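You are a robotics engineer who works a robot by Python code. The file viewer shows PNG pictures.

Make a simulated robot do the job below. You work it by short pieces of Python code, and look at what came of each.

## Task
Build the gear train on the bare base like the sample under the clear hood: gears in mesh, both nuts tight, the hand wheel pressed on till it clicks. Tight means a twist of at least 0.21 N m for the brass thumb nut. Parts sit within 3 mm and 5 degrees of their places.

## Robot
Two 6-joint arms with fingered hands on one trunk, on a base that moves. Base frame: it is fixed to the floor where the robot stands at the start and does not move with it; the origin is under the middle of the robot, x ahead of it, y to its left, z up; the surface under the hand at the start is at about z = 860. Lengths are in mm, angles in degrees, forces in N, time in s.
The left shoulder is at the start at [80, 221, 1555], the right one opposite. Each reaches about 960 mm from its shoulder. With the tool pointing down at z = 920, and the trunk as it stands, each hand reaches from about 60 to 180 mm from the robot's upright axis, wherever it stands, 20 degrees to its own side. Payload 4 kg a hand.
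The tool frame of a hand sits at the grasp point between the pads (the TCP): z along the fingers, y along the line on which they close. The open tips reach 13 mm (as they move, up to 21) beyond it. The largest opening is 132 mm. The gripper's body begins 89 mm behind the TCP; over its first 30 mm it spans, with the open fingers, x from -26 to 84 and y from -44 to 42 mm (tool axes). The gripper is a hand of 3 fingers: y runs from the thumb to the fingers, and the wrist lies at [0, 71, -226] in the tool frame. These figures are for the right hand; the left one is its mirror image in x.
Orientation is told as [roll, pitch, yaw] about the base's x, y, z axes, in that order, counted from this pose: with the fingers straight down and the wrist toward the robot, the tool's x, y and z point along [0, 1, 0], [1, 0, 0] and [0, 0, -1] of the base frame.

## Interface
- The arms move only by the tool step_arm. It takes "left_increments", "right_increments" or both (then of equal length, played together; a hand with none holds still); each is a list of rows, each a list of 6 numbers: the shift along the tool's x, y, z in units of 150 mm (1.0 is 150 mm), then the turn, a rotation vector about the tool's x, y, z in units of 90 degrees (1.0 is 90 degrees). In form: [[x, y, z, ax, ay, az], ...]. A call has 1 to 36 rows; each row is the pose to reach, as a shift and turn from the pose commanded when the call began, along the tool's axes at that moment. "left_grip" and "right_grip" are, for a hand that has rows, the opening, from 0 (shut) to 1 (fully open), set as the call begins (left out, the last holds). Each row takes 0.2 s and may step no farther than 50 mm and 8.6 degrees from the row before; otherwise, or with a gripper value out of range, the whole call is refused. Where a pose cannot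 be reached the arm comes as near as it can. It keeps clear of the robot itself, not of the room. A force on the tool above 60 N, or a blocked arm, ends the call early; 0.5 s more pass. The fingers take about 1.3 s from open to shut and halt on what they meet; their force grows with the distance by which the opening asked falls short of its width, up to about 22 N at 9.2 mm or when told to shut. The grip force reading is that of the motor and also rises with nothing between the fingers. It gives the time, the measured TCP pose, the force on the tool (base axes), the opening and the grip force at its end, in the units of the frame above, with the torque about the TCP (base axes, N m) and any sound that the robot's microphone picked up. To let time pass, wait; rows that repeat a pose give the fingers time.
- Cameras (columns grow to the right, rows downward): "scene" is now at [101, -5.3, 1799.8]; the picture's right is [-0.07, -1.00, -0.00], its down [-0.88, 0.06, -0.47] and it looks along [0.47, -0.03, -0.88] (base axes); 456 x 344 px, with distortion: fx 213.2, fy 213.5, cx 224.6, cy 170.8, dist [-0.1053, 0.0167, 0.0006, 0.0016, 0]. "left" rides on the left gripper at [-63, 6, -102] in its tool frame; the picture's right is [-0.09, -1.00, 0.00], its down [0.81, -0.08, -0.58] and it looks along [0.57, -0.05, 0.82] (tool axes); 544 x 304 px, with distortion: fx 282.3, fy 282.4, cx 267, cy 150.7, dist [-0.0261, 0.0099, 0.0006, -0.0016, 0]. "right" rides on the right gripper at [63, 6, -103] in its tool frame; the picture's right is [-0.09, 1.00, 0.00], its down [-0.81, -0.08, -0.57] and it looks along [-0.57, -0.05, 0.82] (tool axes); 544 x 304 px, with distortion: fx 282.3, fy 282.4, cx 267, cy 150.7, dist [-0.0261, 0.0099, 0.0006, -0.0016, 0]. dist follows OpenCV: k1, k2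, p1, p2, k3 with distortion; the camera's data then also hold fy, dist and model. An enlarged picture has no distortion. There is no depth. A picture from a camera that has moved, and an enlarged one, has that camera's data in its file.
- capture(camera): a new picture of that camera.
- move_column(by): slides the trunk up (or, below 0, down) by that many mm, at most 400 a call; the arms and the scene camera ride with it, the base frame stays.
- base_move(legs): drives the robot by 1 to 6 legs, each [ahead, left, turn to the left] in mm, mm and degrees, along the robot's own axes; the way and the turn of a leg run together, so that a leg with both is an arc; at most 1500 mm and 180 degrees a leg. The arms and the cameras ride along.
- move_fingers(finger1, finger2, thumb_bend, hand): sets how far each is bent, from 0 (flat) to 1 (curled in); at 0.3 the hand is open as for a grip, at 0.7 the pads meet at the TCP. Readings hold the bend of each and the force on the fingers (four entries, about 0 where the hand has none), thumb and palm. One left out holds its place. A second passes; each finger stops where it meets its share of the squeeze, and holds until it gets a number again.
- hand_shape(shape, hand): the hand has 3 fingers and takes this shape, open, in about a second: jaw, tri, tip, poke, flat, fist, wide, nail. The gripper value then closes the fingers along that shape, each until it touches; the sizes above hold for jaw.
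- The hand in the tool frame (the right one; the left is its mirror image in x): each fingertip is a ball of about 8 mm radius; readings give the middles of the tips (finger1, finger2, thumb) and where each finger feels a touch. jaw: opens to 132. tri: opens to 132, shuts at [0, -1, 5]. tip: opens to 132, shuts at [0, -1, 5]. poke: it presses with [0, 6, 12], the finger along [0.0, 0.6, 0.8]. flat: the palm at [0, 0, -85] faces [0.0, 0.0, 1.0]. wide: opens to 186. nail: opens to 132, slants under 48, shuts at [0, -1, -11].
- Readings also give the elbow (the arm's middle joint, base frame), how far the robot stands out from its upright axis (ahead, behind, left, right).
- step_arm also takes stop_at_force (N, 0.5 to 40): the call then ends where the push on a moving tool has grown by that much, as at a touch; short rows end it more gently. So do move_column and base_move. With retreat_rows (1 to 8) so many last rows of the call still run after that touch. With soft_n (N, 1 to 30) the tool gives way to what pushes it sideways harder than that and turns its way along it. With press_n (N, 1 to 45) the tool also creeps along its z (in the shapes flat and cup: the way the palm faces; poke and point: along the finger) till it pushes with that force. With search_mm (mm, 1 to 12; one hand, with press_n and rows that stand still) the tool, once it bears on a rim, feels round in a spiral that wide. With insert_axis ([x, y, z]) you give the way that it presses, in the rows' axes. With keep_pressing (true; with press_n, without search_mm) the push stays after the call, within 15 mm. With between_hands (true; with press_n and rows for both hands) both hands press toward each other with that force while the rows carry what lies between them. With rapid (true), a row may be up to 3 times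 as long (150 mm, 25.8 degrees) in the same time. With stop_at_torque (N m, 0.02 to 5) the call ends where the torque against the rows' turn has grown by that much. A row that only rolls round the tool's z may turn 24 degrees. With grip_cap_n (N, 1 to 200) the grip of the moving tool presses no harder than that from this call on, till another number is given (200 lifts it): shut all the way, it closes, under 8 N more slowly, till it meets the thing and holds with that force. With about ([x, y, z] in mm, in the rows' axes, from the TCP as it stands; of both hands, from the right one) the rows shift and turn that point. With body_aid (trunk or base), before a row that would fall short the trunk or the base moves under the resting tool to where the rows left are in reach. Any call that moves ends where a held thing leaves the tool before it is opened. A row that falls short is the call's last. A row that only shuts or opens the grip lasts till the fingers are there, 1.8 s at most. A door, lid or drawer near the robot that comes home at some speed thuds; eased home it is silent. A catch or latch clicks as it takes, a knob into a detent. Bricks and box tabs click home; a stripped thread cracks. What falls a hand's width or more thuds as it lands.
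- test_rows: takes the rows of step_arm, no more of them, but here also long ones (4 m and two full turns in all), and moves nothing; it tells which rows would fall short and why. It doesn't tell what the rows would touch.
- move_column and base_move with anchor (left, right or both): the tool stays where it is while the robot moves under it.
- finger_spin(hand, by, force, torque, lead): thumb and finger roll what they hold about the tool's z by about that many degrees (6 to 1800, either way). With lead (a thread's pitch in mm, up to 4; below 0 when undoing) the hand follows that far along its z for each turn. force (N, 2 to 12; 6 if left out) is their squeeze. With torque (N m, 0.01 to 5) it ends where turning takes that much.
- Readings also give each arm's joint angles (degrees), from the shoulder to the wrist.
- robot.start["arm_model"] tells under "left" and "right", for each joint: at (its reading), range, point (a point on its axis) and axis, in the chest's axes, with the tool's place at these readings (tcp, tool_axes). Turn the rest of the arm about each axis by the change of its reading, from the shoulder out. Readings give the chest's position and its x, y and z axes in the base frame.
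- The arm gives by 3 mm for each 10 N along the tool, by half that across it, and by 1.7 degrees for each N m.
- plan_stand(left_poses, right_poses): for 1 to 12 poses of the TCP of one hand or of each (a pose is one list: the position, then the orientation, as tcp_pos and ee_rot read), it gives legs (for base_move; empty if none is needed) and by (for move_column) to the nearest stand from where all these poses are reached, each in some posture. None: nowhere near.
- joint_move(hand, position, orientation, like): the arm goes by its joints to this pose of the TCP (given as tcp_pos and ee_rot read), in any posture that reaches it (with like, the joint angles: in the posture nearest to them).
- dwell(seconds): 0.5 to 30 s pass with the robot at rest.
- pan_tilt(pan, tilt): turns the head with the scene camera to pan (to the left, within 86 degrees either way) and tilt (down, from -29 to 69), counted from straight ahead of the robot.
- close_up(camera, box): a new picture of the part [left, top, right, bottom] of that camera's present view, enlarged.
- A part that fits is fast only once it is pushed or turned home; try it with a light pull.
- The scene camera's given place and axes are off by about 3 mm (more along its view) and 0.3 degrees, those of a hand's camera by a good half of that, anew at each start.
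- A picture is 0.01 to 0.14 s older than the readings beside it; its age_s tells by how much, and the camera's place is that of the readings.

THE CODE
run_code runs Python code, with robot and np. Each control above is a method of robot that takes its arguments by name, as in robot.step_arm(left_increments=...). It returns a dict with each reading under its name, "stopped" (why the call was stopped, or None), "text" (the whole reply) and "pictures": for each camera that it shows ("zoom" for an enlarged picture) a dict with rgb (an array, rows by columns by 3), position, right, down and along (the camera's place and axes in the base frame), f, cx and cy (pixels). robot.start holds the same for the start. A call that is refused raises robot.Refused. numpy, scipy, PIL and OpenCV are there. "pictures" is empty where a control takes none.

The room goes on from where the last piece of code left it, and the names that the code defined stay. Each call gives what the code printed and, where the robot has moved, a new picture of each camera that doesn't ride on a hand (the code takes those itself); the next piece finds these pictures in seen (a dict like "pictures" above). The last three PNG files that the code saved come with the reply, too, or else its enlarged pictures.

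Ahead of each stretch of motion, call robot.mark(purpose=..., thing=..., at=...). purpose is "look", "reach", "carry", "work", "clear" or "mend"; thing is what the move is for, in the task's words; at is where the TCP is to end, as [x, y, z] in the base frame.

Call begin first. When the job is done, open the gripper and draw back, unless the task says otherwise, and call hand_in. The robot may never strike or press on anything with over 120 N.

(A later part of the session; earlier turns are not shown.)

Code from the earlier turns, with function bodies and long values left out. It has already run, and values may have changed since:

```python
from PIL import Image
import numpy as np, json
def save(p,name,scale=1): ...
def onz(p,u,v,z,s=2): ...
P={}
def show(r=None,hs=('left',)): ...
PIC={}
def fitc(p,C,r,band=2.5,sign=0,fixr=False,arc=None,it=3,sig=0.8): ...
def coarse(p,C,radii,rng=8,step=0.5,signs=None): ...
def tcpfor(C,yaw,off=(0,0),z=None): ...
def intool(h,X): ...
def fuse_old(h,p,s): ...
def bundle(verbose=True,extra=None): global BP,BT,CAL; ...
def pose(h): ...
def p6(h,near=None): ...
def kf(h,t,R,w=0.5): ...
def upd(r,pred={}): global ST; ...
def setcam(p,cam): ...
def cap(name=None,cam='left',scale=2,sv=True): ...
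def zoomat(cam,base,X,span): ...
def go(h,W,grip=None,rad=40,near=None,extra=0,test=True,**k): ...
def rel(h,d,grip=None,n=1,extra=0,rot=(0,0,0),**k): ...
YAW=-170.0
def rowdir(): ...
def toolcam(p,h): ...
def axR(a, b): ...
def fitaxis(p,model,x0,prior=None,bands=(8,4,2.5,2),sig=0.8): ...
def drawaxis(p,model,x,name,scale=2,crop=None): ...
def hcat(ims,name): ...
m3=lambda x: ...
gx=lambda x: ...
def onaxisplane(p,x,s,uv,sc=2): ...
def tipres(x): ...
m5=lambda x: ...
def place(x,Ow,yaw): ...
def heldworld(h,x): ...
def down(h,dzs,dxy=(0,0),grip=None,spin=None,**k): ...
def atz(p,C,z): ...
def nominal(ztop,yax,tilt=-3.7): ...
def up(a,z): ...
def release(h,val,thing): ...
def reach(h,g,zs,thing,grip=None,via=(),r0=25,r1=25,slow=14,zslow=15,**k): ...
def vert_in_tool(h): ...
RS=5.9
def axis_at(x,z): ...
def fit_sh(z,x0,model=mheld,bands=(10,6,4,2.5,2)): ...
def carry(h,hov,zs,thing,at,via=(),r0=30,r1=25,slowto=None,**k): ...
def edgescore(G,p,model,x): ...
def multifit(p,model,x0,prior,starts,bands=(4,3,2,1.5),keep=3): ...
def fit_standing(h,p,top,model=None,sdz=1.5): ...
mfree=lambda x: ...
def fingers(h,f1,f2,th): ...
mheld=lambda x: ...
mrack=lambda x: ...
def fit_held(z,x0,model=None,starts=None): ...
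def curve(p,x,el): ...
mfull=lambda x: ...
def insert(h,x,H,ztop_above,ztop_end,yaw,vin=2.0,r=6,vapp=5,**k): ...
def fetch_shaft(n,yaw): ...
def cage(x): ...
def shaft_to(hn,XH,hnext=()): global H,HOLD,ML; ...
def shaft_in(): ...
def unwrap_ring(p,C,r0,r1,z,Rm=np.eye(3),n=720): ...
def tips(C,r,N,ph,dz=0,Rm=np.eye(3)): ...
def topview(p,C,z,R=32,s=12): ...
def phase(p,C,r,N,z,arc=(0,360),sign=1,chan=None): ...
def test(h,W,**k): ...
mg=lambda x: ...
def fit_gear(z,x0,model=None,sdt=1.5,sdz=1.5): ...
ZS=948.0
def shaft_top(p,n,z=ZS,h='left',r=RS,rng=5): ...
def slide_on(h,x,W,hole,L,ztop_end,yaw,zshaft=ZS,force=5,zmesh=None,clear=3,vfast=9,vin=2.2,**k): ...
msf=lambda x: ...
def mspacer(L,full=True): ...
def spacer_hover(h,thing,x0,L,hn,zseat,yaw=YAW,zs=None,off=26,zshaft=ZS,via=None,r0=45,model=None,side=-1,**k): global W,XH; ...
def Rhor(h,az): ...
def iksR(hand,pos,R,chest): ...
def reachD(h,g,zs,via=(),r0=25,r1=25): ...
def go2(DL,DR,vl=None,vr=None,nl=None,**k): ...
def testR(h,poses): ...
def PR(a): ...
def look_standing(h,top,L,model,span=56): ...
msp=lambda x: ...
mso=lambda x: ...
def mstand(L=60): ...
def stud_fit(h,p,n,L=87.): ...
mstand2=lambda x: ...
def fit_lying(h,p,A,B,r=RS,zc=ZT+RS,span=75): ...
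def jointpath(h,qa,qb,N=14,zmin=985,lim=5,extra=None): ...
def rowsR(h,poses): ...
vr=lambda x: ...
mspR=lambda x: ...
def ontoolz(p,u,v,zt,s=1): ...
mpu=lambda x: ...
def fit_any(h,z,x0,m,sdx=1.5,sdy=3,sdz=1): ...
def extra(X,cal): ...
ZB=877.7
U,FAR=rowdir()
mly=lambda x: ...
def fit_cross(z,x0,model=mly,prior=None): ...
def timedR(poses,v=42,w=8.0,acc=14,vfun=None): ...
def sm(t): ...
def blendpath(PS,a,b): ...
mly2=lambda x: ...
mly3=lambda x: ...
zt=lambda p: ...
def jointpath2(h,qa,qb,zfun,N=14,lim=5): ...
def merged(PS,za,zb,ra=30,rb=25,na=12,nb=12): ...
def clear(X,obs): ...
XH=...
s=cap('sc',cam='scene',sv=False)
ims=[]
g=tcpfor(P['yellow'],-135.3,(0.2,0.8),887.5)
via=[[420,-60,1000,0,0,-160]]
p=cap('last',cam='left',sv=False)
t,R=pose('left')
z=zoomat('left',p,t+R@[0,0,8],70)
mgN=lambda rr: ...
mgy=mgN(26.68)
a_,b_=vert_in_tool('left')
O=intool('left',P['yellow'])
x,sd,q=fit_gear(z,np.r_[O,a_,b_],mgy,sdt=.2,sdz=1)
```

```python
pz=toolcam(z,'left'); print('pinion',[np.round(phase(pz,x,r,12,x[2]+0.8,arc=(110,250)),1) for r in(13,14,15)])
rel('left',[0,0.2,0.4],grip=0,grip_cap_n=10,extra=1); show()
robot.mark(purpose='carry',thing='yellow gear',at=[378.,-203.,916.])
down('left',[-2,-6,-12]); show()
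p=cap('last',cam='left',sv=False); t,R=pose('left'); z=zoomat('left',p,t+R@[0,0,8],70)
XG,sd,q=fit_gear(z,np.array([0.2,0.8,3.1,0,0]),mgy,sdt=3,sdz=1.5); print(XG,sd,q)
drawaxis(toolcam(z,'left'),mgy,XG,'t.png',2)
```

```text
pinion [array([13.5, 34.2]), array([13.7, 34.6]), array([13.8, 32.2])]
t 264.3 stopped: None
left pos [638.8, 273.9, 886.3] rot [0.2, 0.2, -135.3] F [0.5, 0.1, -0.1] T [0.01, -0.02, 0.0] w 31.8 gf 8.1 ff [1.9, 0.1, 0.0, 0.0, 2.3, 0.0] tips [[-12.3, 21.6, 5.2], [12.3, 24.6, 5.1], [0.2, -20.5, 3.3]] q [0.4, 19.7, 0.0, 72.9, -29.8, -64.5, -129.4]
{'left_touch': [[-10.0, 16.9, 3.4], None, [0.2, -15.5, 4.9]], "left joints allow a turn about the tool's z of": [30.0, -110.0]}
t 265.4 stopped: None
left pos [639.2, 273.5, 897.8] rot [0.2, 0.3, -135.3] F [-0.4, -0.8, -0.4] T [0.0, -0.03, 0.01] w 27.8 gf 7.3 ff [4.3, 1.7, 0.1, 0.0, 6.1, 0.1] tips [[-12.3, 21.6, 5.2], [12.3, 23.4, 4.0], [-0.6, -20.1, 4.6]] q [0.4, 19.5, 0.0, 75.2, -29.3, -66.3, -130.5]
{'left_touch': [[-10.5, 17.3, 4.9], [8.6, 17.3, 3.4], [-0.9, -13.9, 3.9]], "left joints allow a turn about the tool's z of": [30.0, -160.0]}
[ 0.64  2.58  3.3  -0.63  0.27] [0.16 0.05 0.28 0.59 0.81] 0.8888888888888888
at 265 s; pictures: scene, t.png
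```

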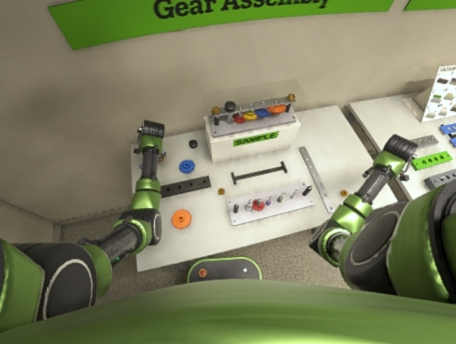

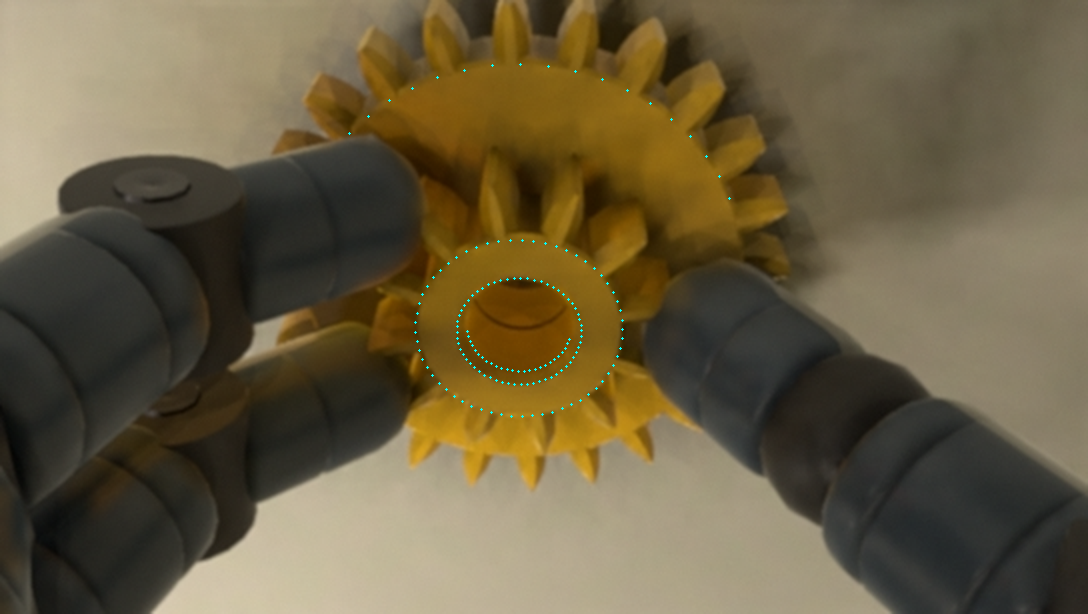

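```python
hov=place(XG,np.r_[P['h3'][:2],ZS+23.2+10]-48*FAR,-163)
v=up(hov,1002); v[:3]+=-40*U+10*FAR
carry('left',hov,1002,'yellow gear',place(XG,np.r_[P['h3'][:2],912.5],-163),via=[v],r0=45,r1=18,acc=10); show()
p=cap('last',cam='left',sv=False); save(p,'a.png',2)
W,im=shaft_top(p,'h3'); t,R=pose('left'); z=zoomat('left',p,t+R@[-4,2,10],76)
XG,sd,q=fit_gear(z,XG,mgy,sdt=1.5,sdz=1.0); print(XG,sd,q)
hcat([im,drawaxis(toolcam(z,'left'),mgy,XG,None,2)],'t.png')
```

```text
t 270.0 stopped: None
left pos [332.7, -211.5, 985.7] rot [0.5, 0.0, -163.0] F [0.0, 0.5, -1.2] T [0.0, 0.0, -0.01] w 27.0 gf 7.5 ff [4.5, 2.0, 0.0, 0.1, 6.7, 0.1] tips [[-11.3, 21.5, 5.3], [12.5, 21.5, 3.9], [-0.6, -20.1, 4.6]] q [-67.8, 17.7, 0.0, 92.5, -41.0, -101.7, -106.7]
{'left_touch': [[-10.1, 16.2, 5.3], [10.0, 17.0, 4.0], [-0.8, -14.1, 4.6]], "left joints allow a turn about the tool's z of": [70.0, -20.0]}
top h3 [ 377.57 -202.77  948.01] [-0.53 -0.1   0.01] q 0.50
[ 0.44  2.6   3.17 -0.17  0.13] [0.18 0.05 0.31 0.6  0.81] 0.8703703703703703
at 270 s; pictures: scene, a.png, t.png
```

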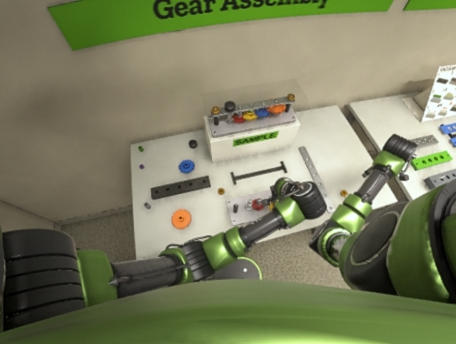

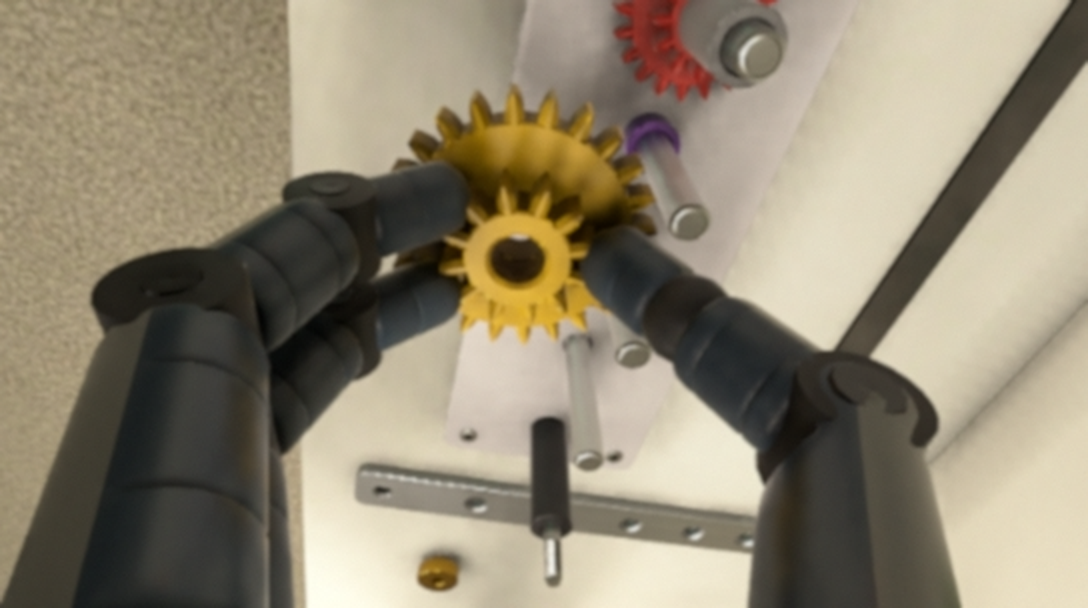

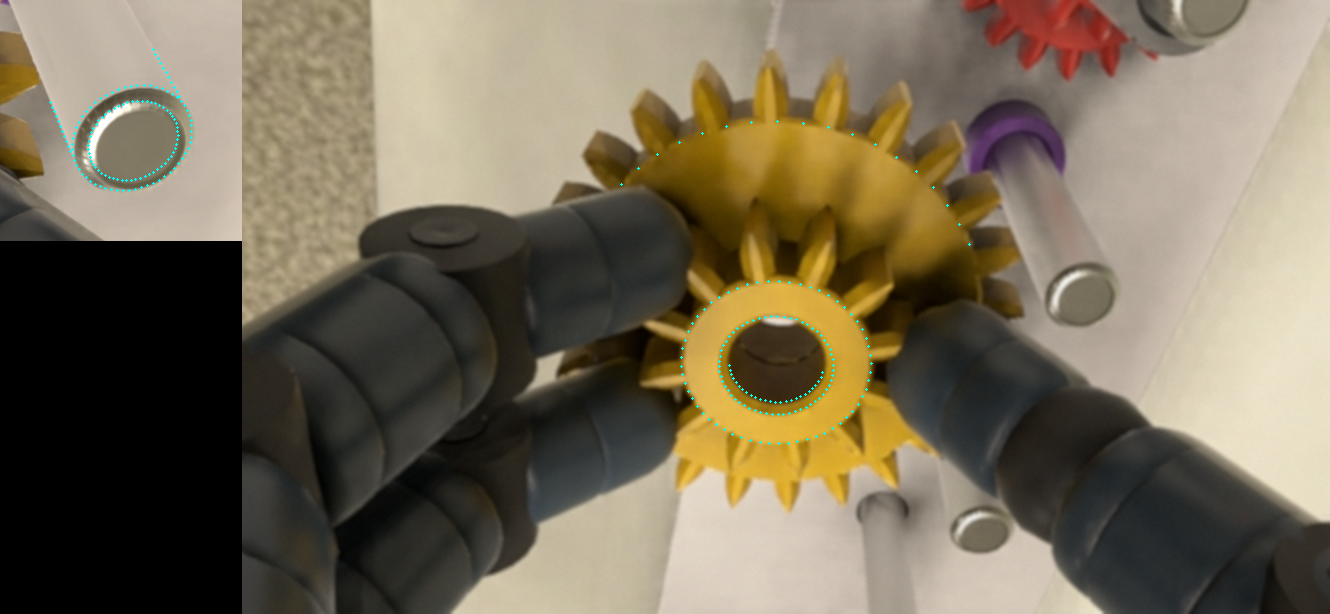

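```python
def shaft_top(p,n,z=ZS,h='left',r=RS,rng=5):
    T0=np.r_[P[n][:2],z]; zz=zoomat(h,p,T0,30); a,b=vert_in_tool(h); O=intool(h,T0); pz=toolcam(zz,h)
    m=lambda x:[('ring',0,r-1.45,0,354),('ring',1.4,r,0,354),('side',3,24,r,1),('side',3,24,r,-1)]
    x,sd,q=multifit(pz,m,[*O,a,b],lambda x:[(x[3]-a)/1,(x[4]-b)/1,(heldworld(h,x)[0][2]-z)/0.7],[(u,v,0) for u in np.arange(-rng,rng+.1,.5) for v in np.arange(-rng,rng+.1,.5)],bands=(6,4,3,2))
    W=heldworld(h,x)[0]; print('top',n,W,W-T0,'q %.2f'%q)
    return W,drawaxis(pz,m,x,None,1,50)
W,im=shaft_top(p,'h3'); W2,im2=shaft_top(p,'h2')
pz=toolcam(z,'left')
print('wheel psi',[np.round(phase(pz,XG,r,24,XG[2]+11.42+dz,arc=(135,235),chan=(1,0,-1)),1) for r,dz in((28,0.3),(29,0.6),(30,1),(31,1.4))])
print('pinion psi',[np.round(phase(pz,XG,r,12,XG[2]+0.8,arc=(120,250)),1) for r in(13,14,15)])
zr=zoomat('left',p,np.r_[P['h2'][:2],900],60); Cr=np.r_[(P['h2'][:2]+W2[:2])/2,900.9]
print('red pinion',[np.round(phase(zr,Cr,r,12,900,arc=(170,300)),1) for r in(13,14,15,16)])
hcat([im,im2,topview(zr,Cr,900.2,R=30,s=9),topview(pz,XG,XG[2]+12.2,R=36,s=8)],'t.png')
```

```text
top h3 [ 377.81 -202.83  949.26] [-0.3  -0.16  1.26] q 0.61
top h2 [ 370.19 -158.76  949.14] [-0.6  -0.48  1.14] q 0.54
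wheel psi [array([ 8. , 23.2]), array([ 8. , 26.2]), array([ 8., 26.]), array([ 8. , 22.6])]
pinion psi [array([15.5, 82.9]), array([15.5, 83.5]), array([15.4, 71.9])]
red pinion [array([28.2,  6.6]), array([12. ,  2.7]), array([15.2,  8.8]), array([16.2,  7.1])]
at 270 s; pictures: t.png
```

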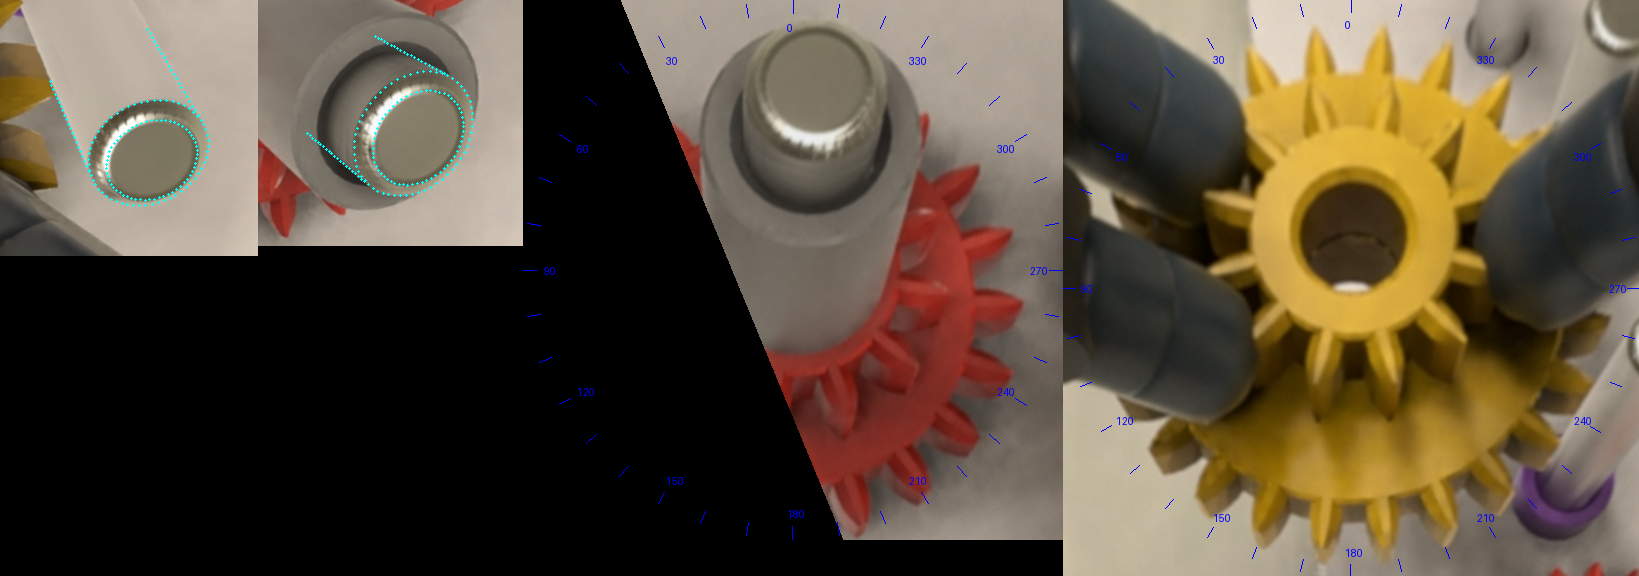

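```python
r=slide_on('left',XG,W,P['h3'],23.2,912.5-0.7,-161.3,zshaft=949,force=4,zmesh=927); show()
print('top now',heldworld('left',XG)[0])
p=cap('last',cam='left',sv=False); save(p,'a.png',2)
```

```text
t 276.2 stopped: None
left pos [381.0, -200.3, 916.2] rot [0.5, 0.3, -161.5] F [-0.1, -0.1, 1.0] T [-0.02, 0.04, -0.01] w 27.0 gf 7.3 ff [4.8, 2.1, 0.1, 0.0, 6.8, 0.1] tips [[-11.3, 21.5, 5.3], [12.5, 21.5, 3.9], [0.6, -19.9, 2.8]] q [-62.4, 18.1, 0.0, 80.2, -39.7, -90.1, -101.9]
{'left_touch': [[-9.9, 16.0, 4.6], [9.6, 17.0, 3.9], [-0.8, -13.9, 3.5]], "left joints allow a turn about the tool's z of": [60.0, -40.0]}
top now [ 378.36 -202.11  912.45]
at 276 s; pictures: scene, a.png
```

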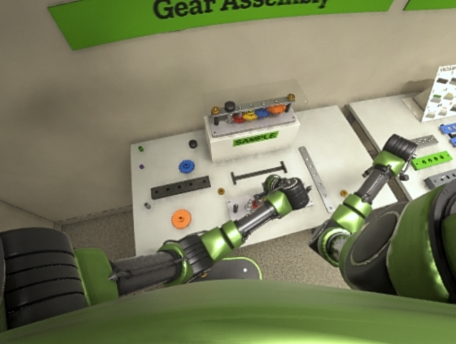

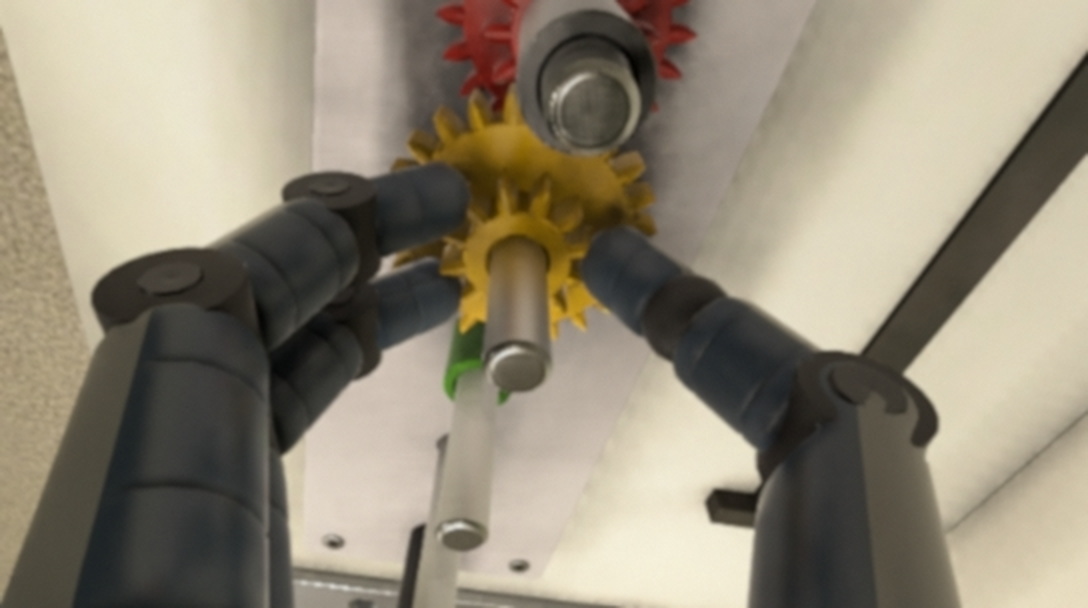

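```python
s=cap('sc',cam='scene',sv=False); z=zoomat('scene',s,[700,250,860],230); save(z,'a.png',2); PIC['zw']=z
z2=zoomat('scene',s,[720,330,700],500); save(z2,'b.png',2)
```

```text
at 276 s; pictures: a.png, b.png
```

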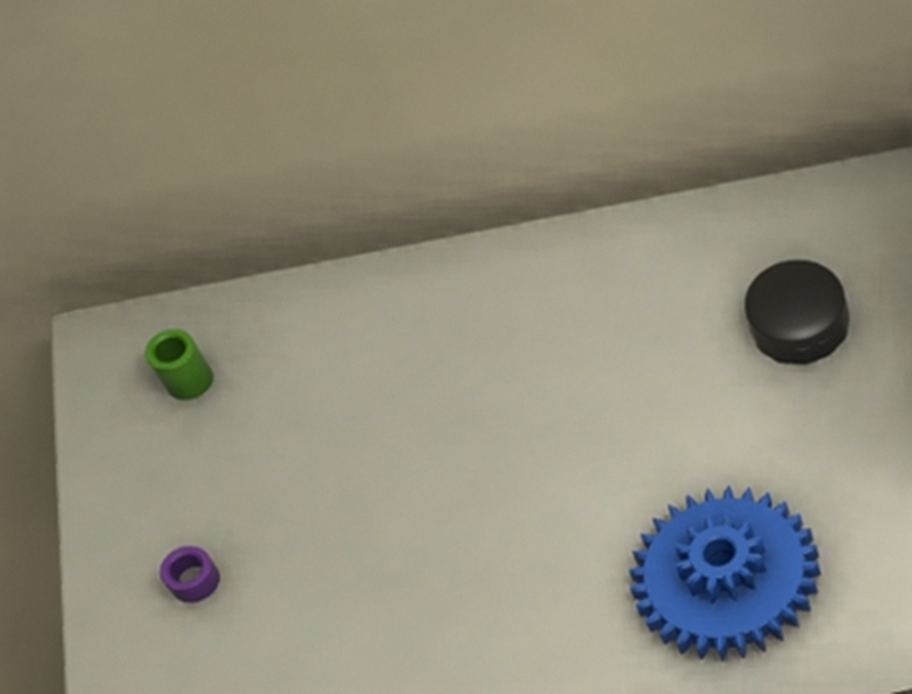

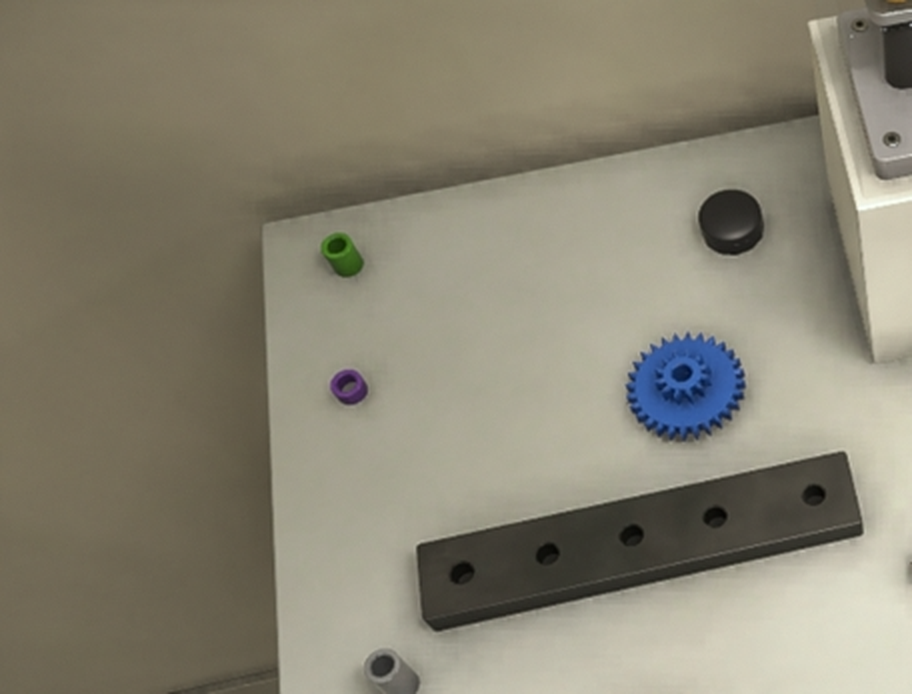

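```python
z=PIC['zw']
e1=onz(z,53,316,860.3); e2=onz(z,900,150,860.3); print(e1,e2,(e1-P['greenA'])@FAR,(e2-np.array([706,110,860]))@FAR)
print('greenA',onz(z,169.5,348,883.9),P['greenA'],'purpleL',onz(z,187,567,871.9),P['purpleL'],'blue',onz(z,719,552,883.5))
for zz in(880,885,890,895): print(zz,onz(z,796,301,zz))
print(onz(z,801,363,860.3))
zk=zoomat('scene',s,[706,110,875],50); save(zk,'a.png',2); PIC['zk']=zk
zs_=zoomat('scene',s,[700,-110,1090],110); save(zs_,'b.png',2)
```

```text
[730.75 427.22 860.3 ] [795.03  66.48 860.3 ] 47.38125238079747 80.06938126706171
greenA [693.99 365.22 883.9 ] [693.56 365.54 882.86] purpleL [596.59 350.77 871.9 ] [596.59 351.85 870.96] blue [582.4  138.42 883.5 ]
880 [702.73 109.26 880.  ]
885 [699.13 108.57 885.  ]
890 [695.52 107.88 890.  ]
895 [691.92 107.19 895.  ]
[685.04 109.77 860.3 ]
at 276 s; pictures: a.png, b.png
```

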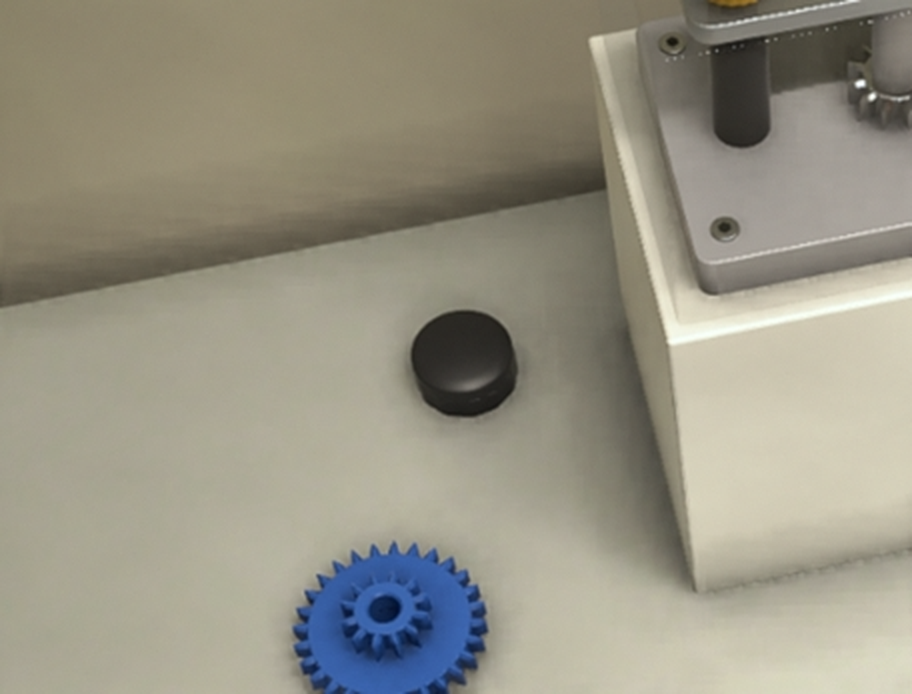

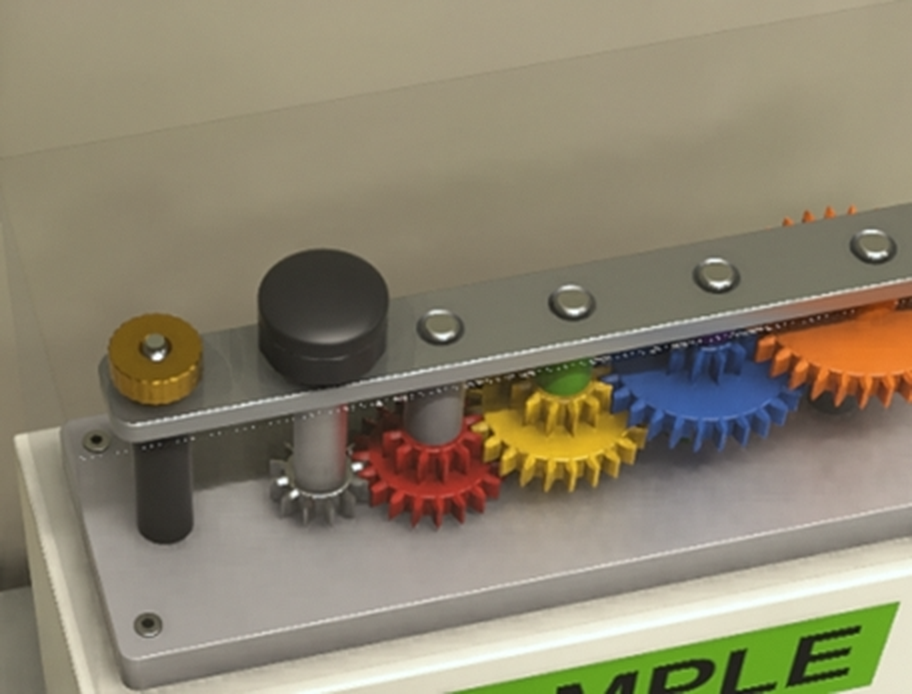

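```python
P['greenA']=np.array([693.6,365.4,883.9])
release('left',0.36,'yellow gear')
x0=nominal(-1,3.0,-4.6)
g=place(x0,P['greenA'],-95)
reach('left',g,(1000,935),'green spacer',grip=0.26,via=[[420,-50,1000,0,0,-146]],r0=25); show()
x,im=look_standing('left',P['greenA'],23.6,msp); im.save('t.png'); save(PIC['last'],'a.png',2)
```

```text
t 283.6 stopped: None
left pos [690.8, 369.9, 883.4] rot [-0.2, -4.7, -95.1] F [0.2, 0.2, -0.1] T [0.01, 0.02, 0.02] w 35.6 gf 0.1 ff [0.1, 0.1, 0.0, 0.0, 0.0, 0.1] tips [[-12.3, 25.0, 4.8], [11.3, 25.0, 5.4], [0.0, -26.0, 3.4]] q [9.2, 44.7, 0.0, 31.1, -36.5, -70.3, -93.3]
{"left joints allow a turn about the tool's z of": [60.0, 0.0]}
left [ 0.08  3.03 -2.92  0.11 -4.71 22.85] [0.18 0.03 0.27 0.19 0.15 0.28] 0.89 [-2.13  1.6   1.78]
at 284 s; pictures: scene, t.png, a.png
```

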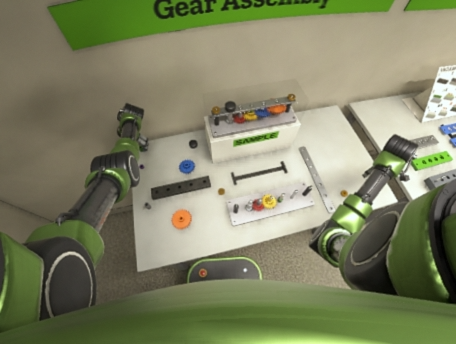

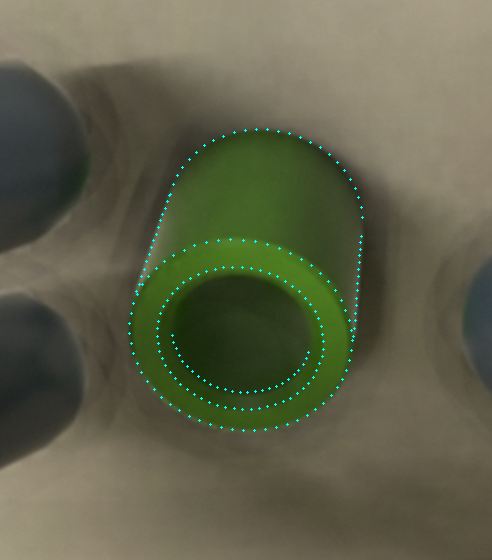

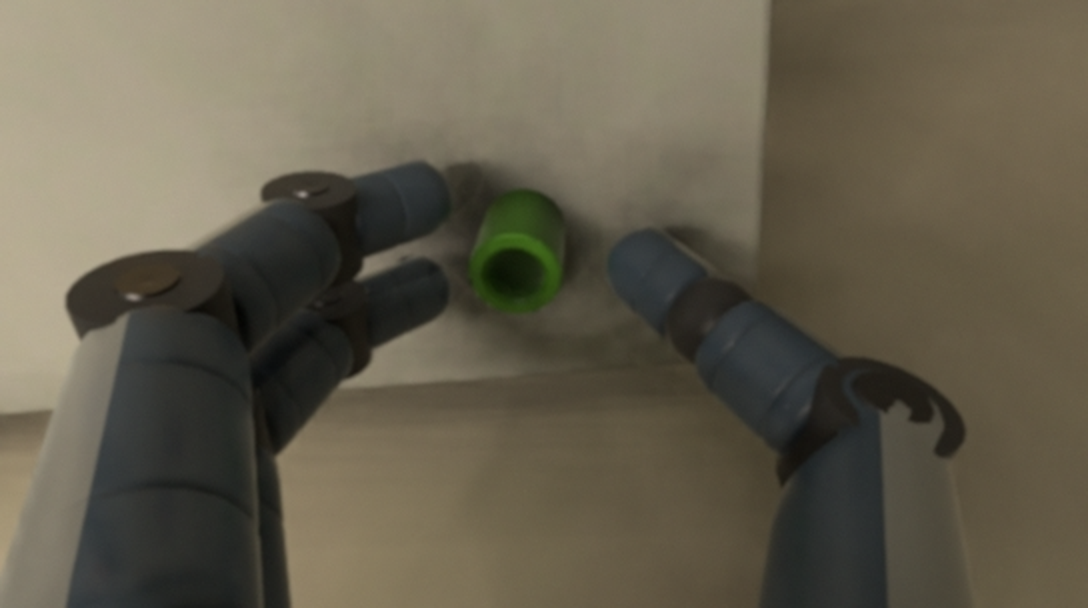

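```python
rel('left',[0,0,0],grip=0,grip_cap_n=8); show()
x0=nominal(-2.7,2.6,-4.2)
spacer_hover('left','green spacer',x0,23.6,'h3',912.5,zshaft=949); save(PIC['last'],'a.png',2)
```

```text
t 285.2 stopped: None
left pos [691.0, 369.9, 883.9] rot [-0.2, -4.7, -95.1] F [-0.6, -0.1, 0.0] T [0.04, 0.0, 0.01] w 13.1 gf 3.6 ff [0.6, 0.8, 0.0, 0.1, 1.3, 0.1] tips [[-12.4, 12.6, 5.3], [11.9, 13.5, 5.9], [0.6, -17.1, 3.5]] q [9.2, 44.7, 0.0, 31.1, -36.5, -70.3, -93.3]
{'left_mean force': [0.06, 0.05, 0.41], 'left_touch': [[-7.0, 6.8, 5.1], [8.0, 6.8, 4.6], [0.4, -8.7, 5.5]], 'right_mean force': [-0.18, -0.18, -0.2], "left joints allow a turn about the tool's z of": [60.0, 0.0]}
t 290.8 stopped: None
left pos [358.3, -208.7, 977.7] rot [-0.1, -4.1, -169.6] F [-0.2, -0.1, -0.7] T [0.0, 0.0, -0.01] w 11.2 gf 8.0 ff [3.1, 4.3, 0.0, 0.0, 6.7, 0.0] tips [[-12.0, 11.9, 4.7], [12.5, 12.6, 5.2], [0.5, -15.1, 3.8]] q [-62.9, 18.5, 0.0, 90.7, -34.5, -96.1, -114.5]
{'left_touch': [[-7.2, 7.0, 4.8], [8.2, 6.8, 5.2], [0.1, -9.2, 4.3]], "left joints allow a turn about the tool's z of": [60.0, -30.0]}
top h3 [ 378.16 -202.26  950.23] [0.05 0.41 1.23] q 0.71
[ 1.07  1.12 -1.06 -2.14 -4.15] [0.15 0.03 0.24 0.25 0.26] 0.9704142011834319
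at 291 s; pictures: scene, t.png, a.png
```

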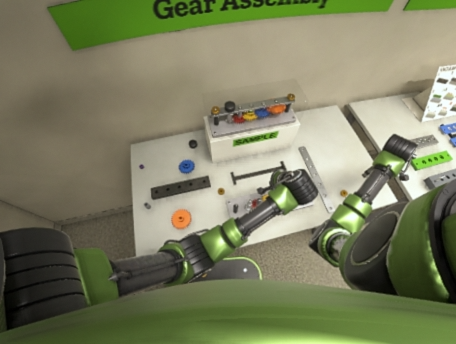

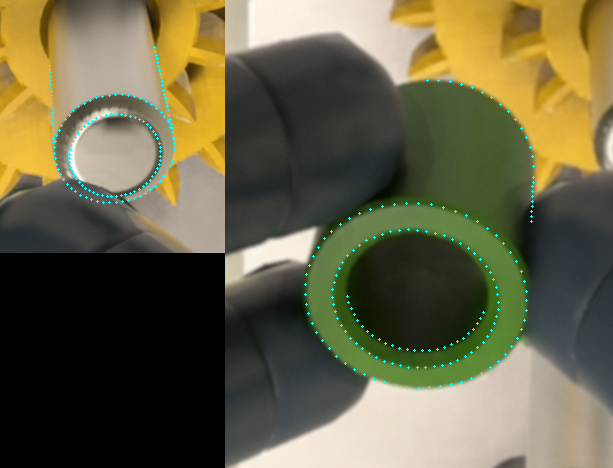

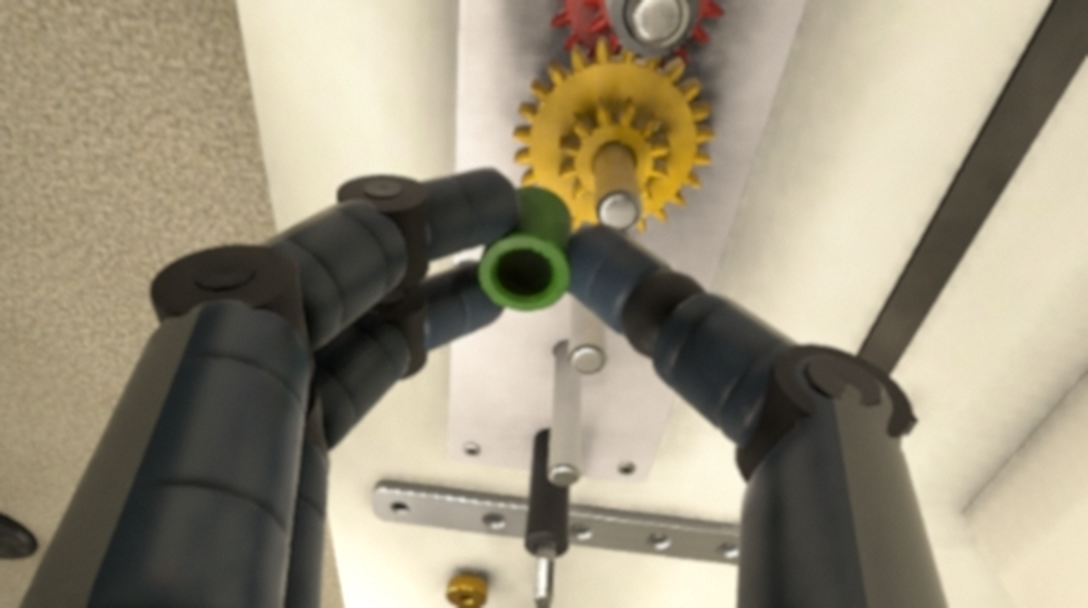

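```python
p=PIC['last']; zr=zoomat('left',p,np.r_[P['h3'][:2],905],80); Cy=np.r_[W[:2],912.5]
print('yellow pinion',[np.round(phase(zr,Cy,r,12,911.7,arc=(-20,200)),1) for r in(13,14,15)])
topview(zr,Cy,911.7,R=40,s=9).save('t.png'); save(zr,'b.png',2)
r=slide_on('left',XH,W,P['h3'],23.6,936.1-0.7,YAW,zshaft=950,force=5); show()
print('top now',heldworld('left',XH)[0])
p=cap('last',cam='left',sv=False); save(p,'a.png',2)
```

```text
yellow pinion [array([ 2.2, 23.8]), array([ 2.3, 30.7]), array([ 2.4, 31.7])]
t 294.8 stopped: None
left pos [380.4, -200.2, 935.8] rot [2.0, -4.2, -170.1] F [0.8, -0.6, 2.6] T [0.02, -0.02, -0.03] w 11.8 gf 7.9 ff [3.1, 5.2, 0.1, 0.1, 7.7, 0.0] tips [[-12.0, 11.9, 4.7], [11.7, 12.0, 4.8], [0.5, -15.1, 3.8]] q [-60.0, 16.7, 0.0, 86.3, -32.7, -87.7, -112.4]
{'left_touch': [[-6.9, 7.3, 4.6], [8.2, 7.4, 4.3], [-0.6, -8.9, 4.6]], "left joints allow a turn about the tool's z of": [50.0, -50.0]}
top now [ 378.8  -201.96  936.14]
at 295 s; pictures: scene, t.png, b.png, a.png
```

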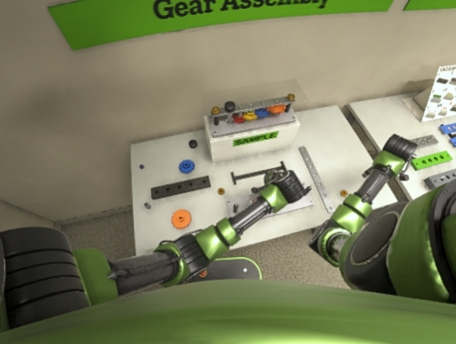

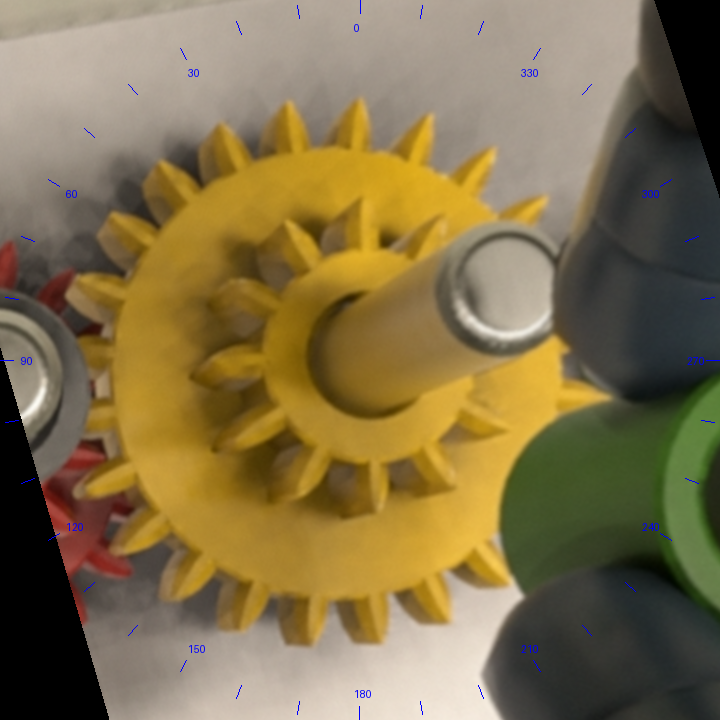

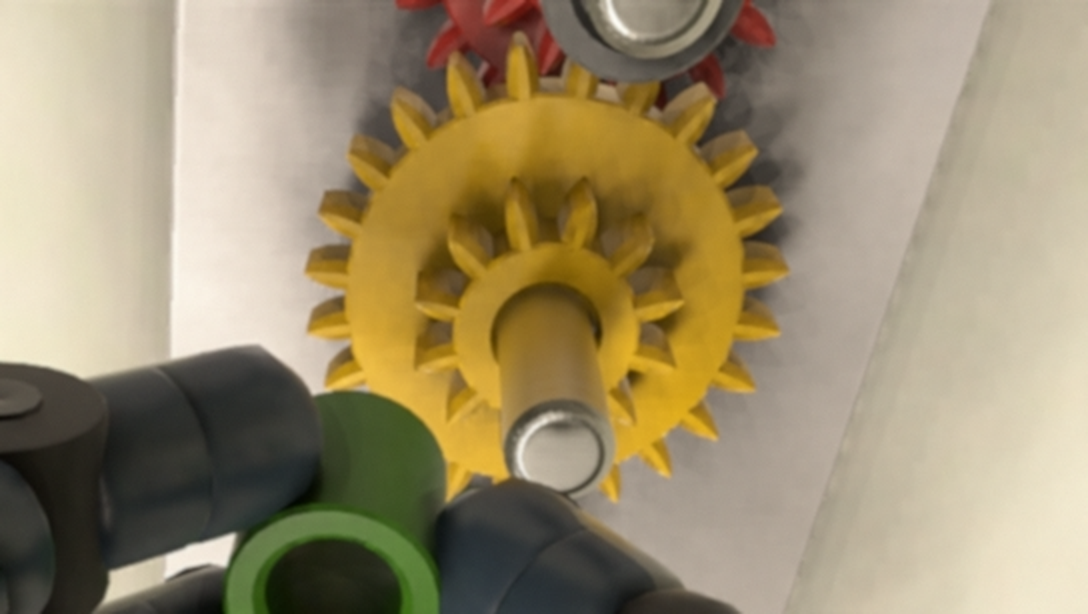

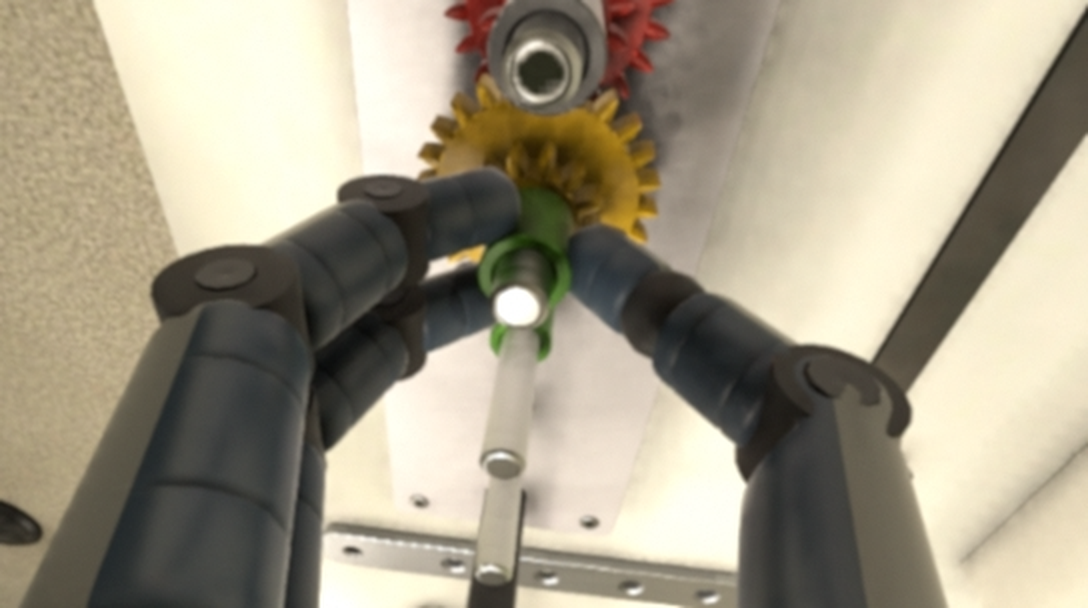

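```python
print(P['greyB']); P['greyB']=np.r_[P['greyB'][:2],895.9]
release('left',0.26,'green spacer')
x0=nominal(-2,2.8,-4.5)
g=place(x0,P['greyB'],-148)
reach('left',g,(998,950),'grey spacer',via=[[385,-50,998,0,-4,-163]],r0=25); show()
x,im=look_standing('left',P['greyB'],35.6,msp); im.save('t.png'); save(PIC['last'],'a.png',2)
```

```text
[398.82 300.29 894.75]
t 300.1 stopped: None
left pos [400.3, 301.4, 892.6] rot [0.0, -4.6, -147.8] F [0.3, -0.2, 0.9] T [0.02, 0.0, -0.03] w 34.9 gf 0.2 ff [0.1, 0.0, 0.0, 0.0, 0.1, 0.1] tips [[-11.5, 25.1, 5.0], [12.2, 25.2, 5.0], [-0.3, -25.8, 3.7]] q [11.2, -15.3, 0.0, 115.0, -12.9, -66.6, -157.4]
{"left joints allow a turn about the tool's z of": [10.0, -80.0]}
left [-0.86  3.83 -2.51 -0.29 -4.65 36.14] [0.18 0.03 0.28 0.18 0.13 0.44] 0.83 [-1.37 -0.28 -0.7 ]
at 300 s; pictures: scene, t.png, a.png
```

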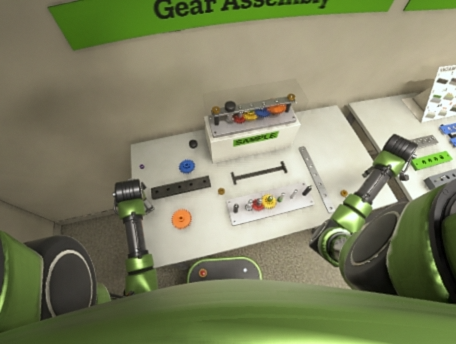

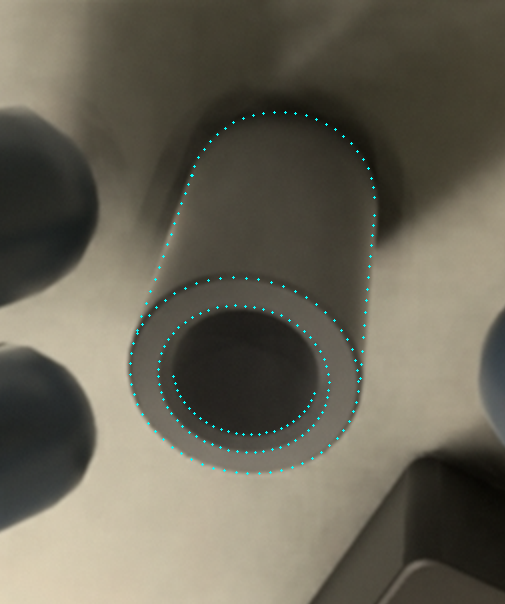

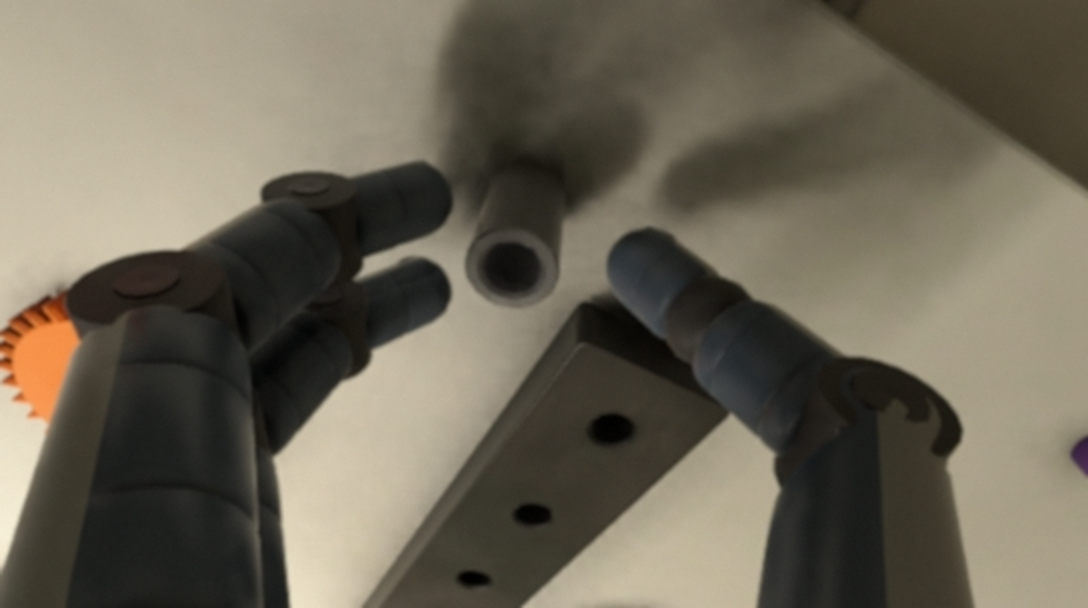

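```python
rel('left',[-0.85,0.6,0],grip=0,grip_cap_n=8,extra=2); show()
x0=nominal(-2.4,2.2,-4.2)
spacer_hover('left','grey spacer',x0,35.6,'h5',ZB,zshaft=949.5); save(PIC['last'],'a.png',2)
```

```text
t 301.8 stopped: None
left pos [400.9, 303.0, 893.1] rot [0.0, -4.6, -147.8] F [-0.3, -0.2, 1.4] T [-0.03, 0.01, 0.05] w 12.2 gf 8.1 ff [3.3, 3.5, 0.1, 0.1, 6.7, 0.0] tips [[-11.8, 14.7, 5.6], [12.2, 16.4, 5.9], [-0.1, -12.4, 2.3]] q [11.4, -15.5, 0.0, 115.2, -12.8, -66.6, -157.6]
{'left_mean force': [-0.28, -0.21, 0.37], 'left_touch': [[-8.9, 11.3, 4.7], [7.8, 10.6, 3.3], [-0.8, -5.3, 3.7]], 'right_mean force': [-0.03, -0.27, 0.31], "left joints allow a turn about the tool's z of": [10.0, -80.0]}
t 306.5 stopped: None
left pos [371.3, -309.1, 991.6] rot [-0.5, -4.1, -170.3] F [-0.2, -0.2, -0.1] T [-0.03, 0.01, 0.02] w 11.7 gf 8.1 ff [3.2, 4.0, 0.0, 0.0, 6.7, 0.0] tips [[-11.8, 14.1, 4.6], [11.9, 14.7, 5.2], [0.0, -12.4, 4.1]] q [-66.3, 34.8, 0.0, 67.2, -34.8, -91.9, -108.4]
{'left_touch': [[-8.0, 10.4, 5.6], [8.3, 10.1, 3.8], [0.2, -5.9, 3.8]], "left joints allow a turn about the tool's z of": [60.0, -50.0]}
top h5 [ 397.02 -305.64  950.24] [0.18 0.1  0.74] q 0.66
[ 0.68  3.95 -1.85  0.14 -4.63] [0.17 0.04 0.25 0.19 0.17] 0.9112426035502958
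at 306 s; pictures: scene, t.png, a.png
```

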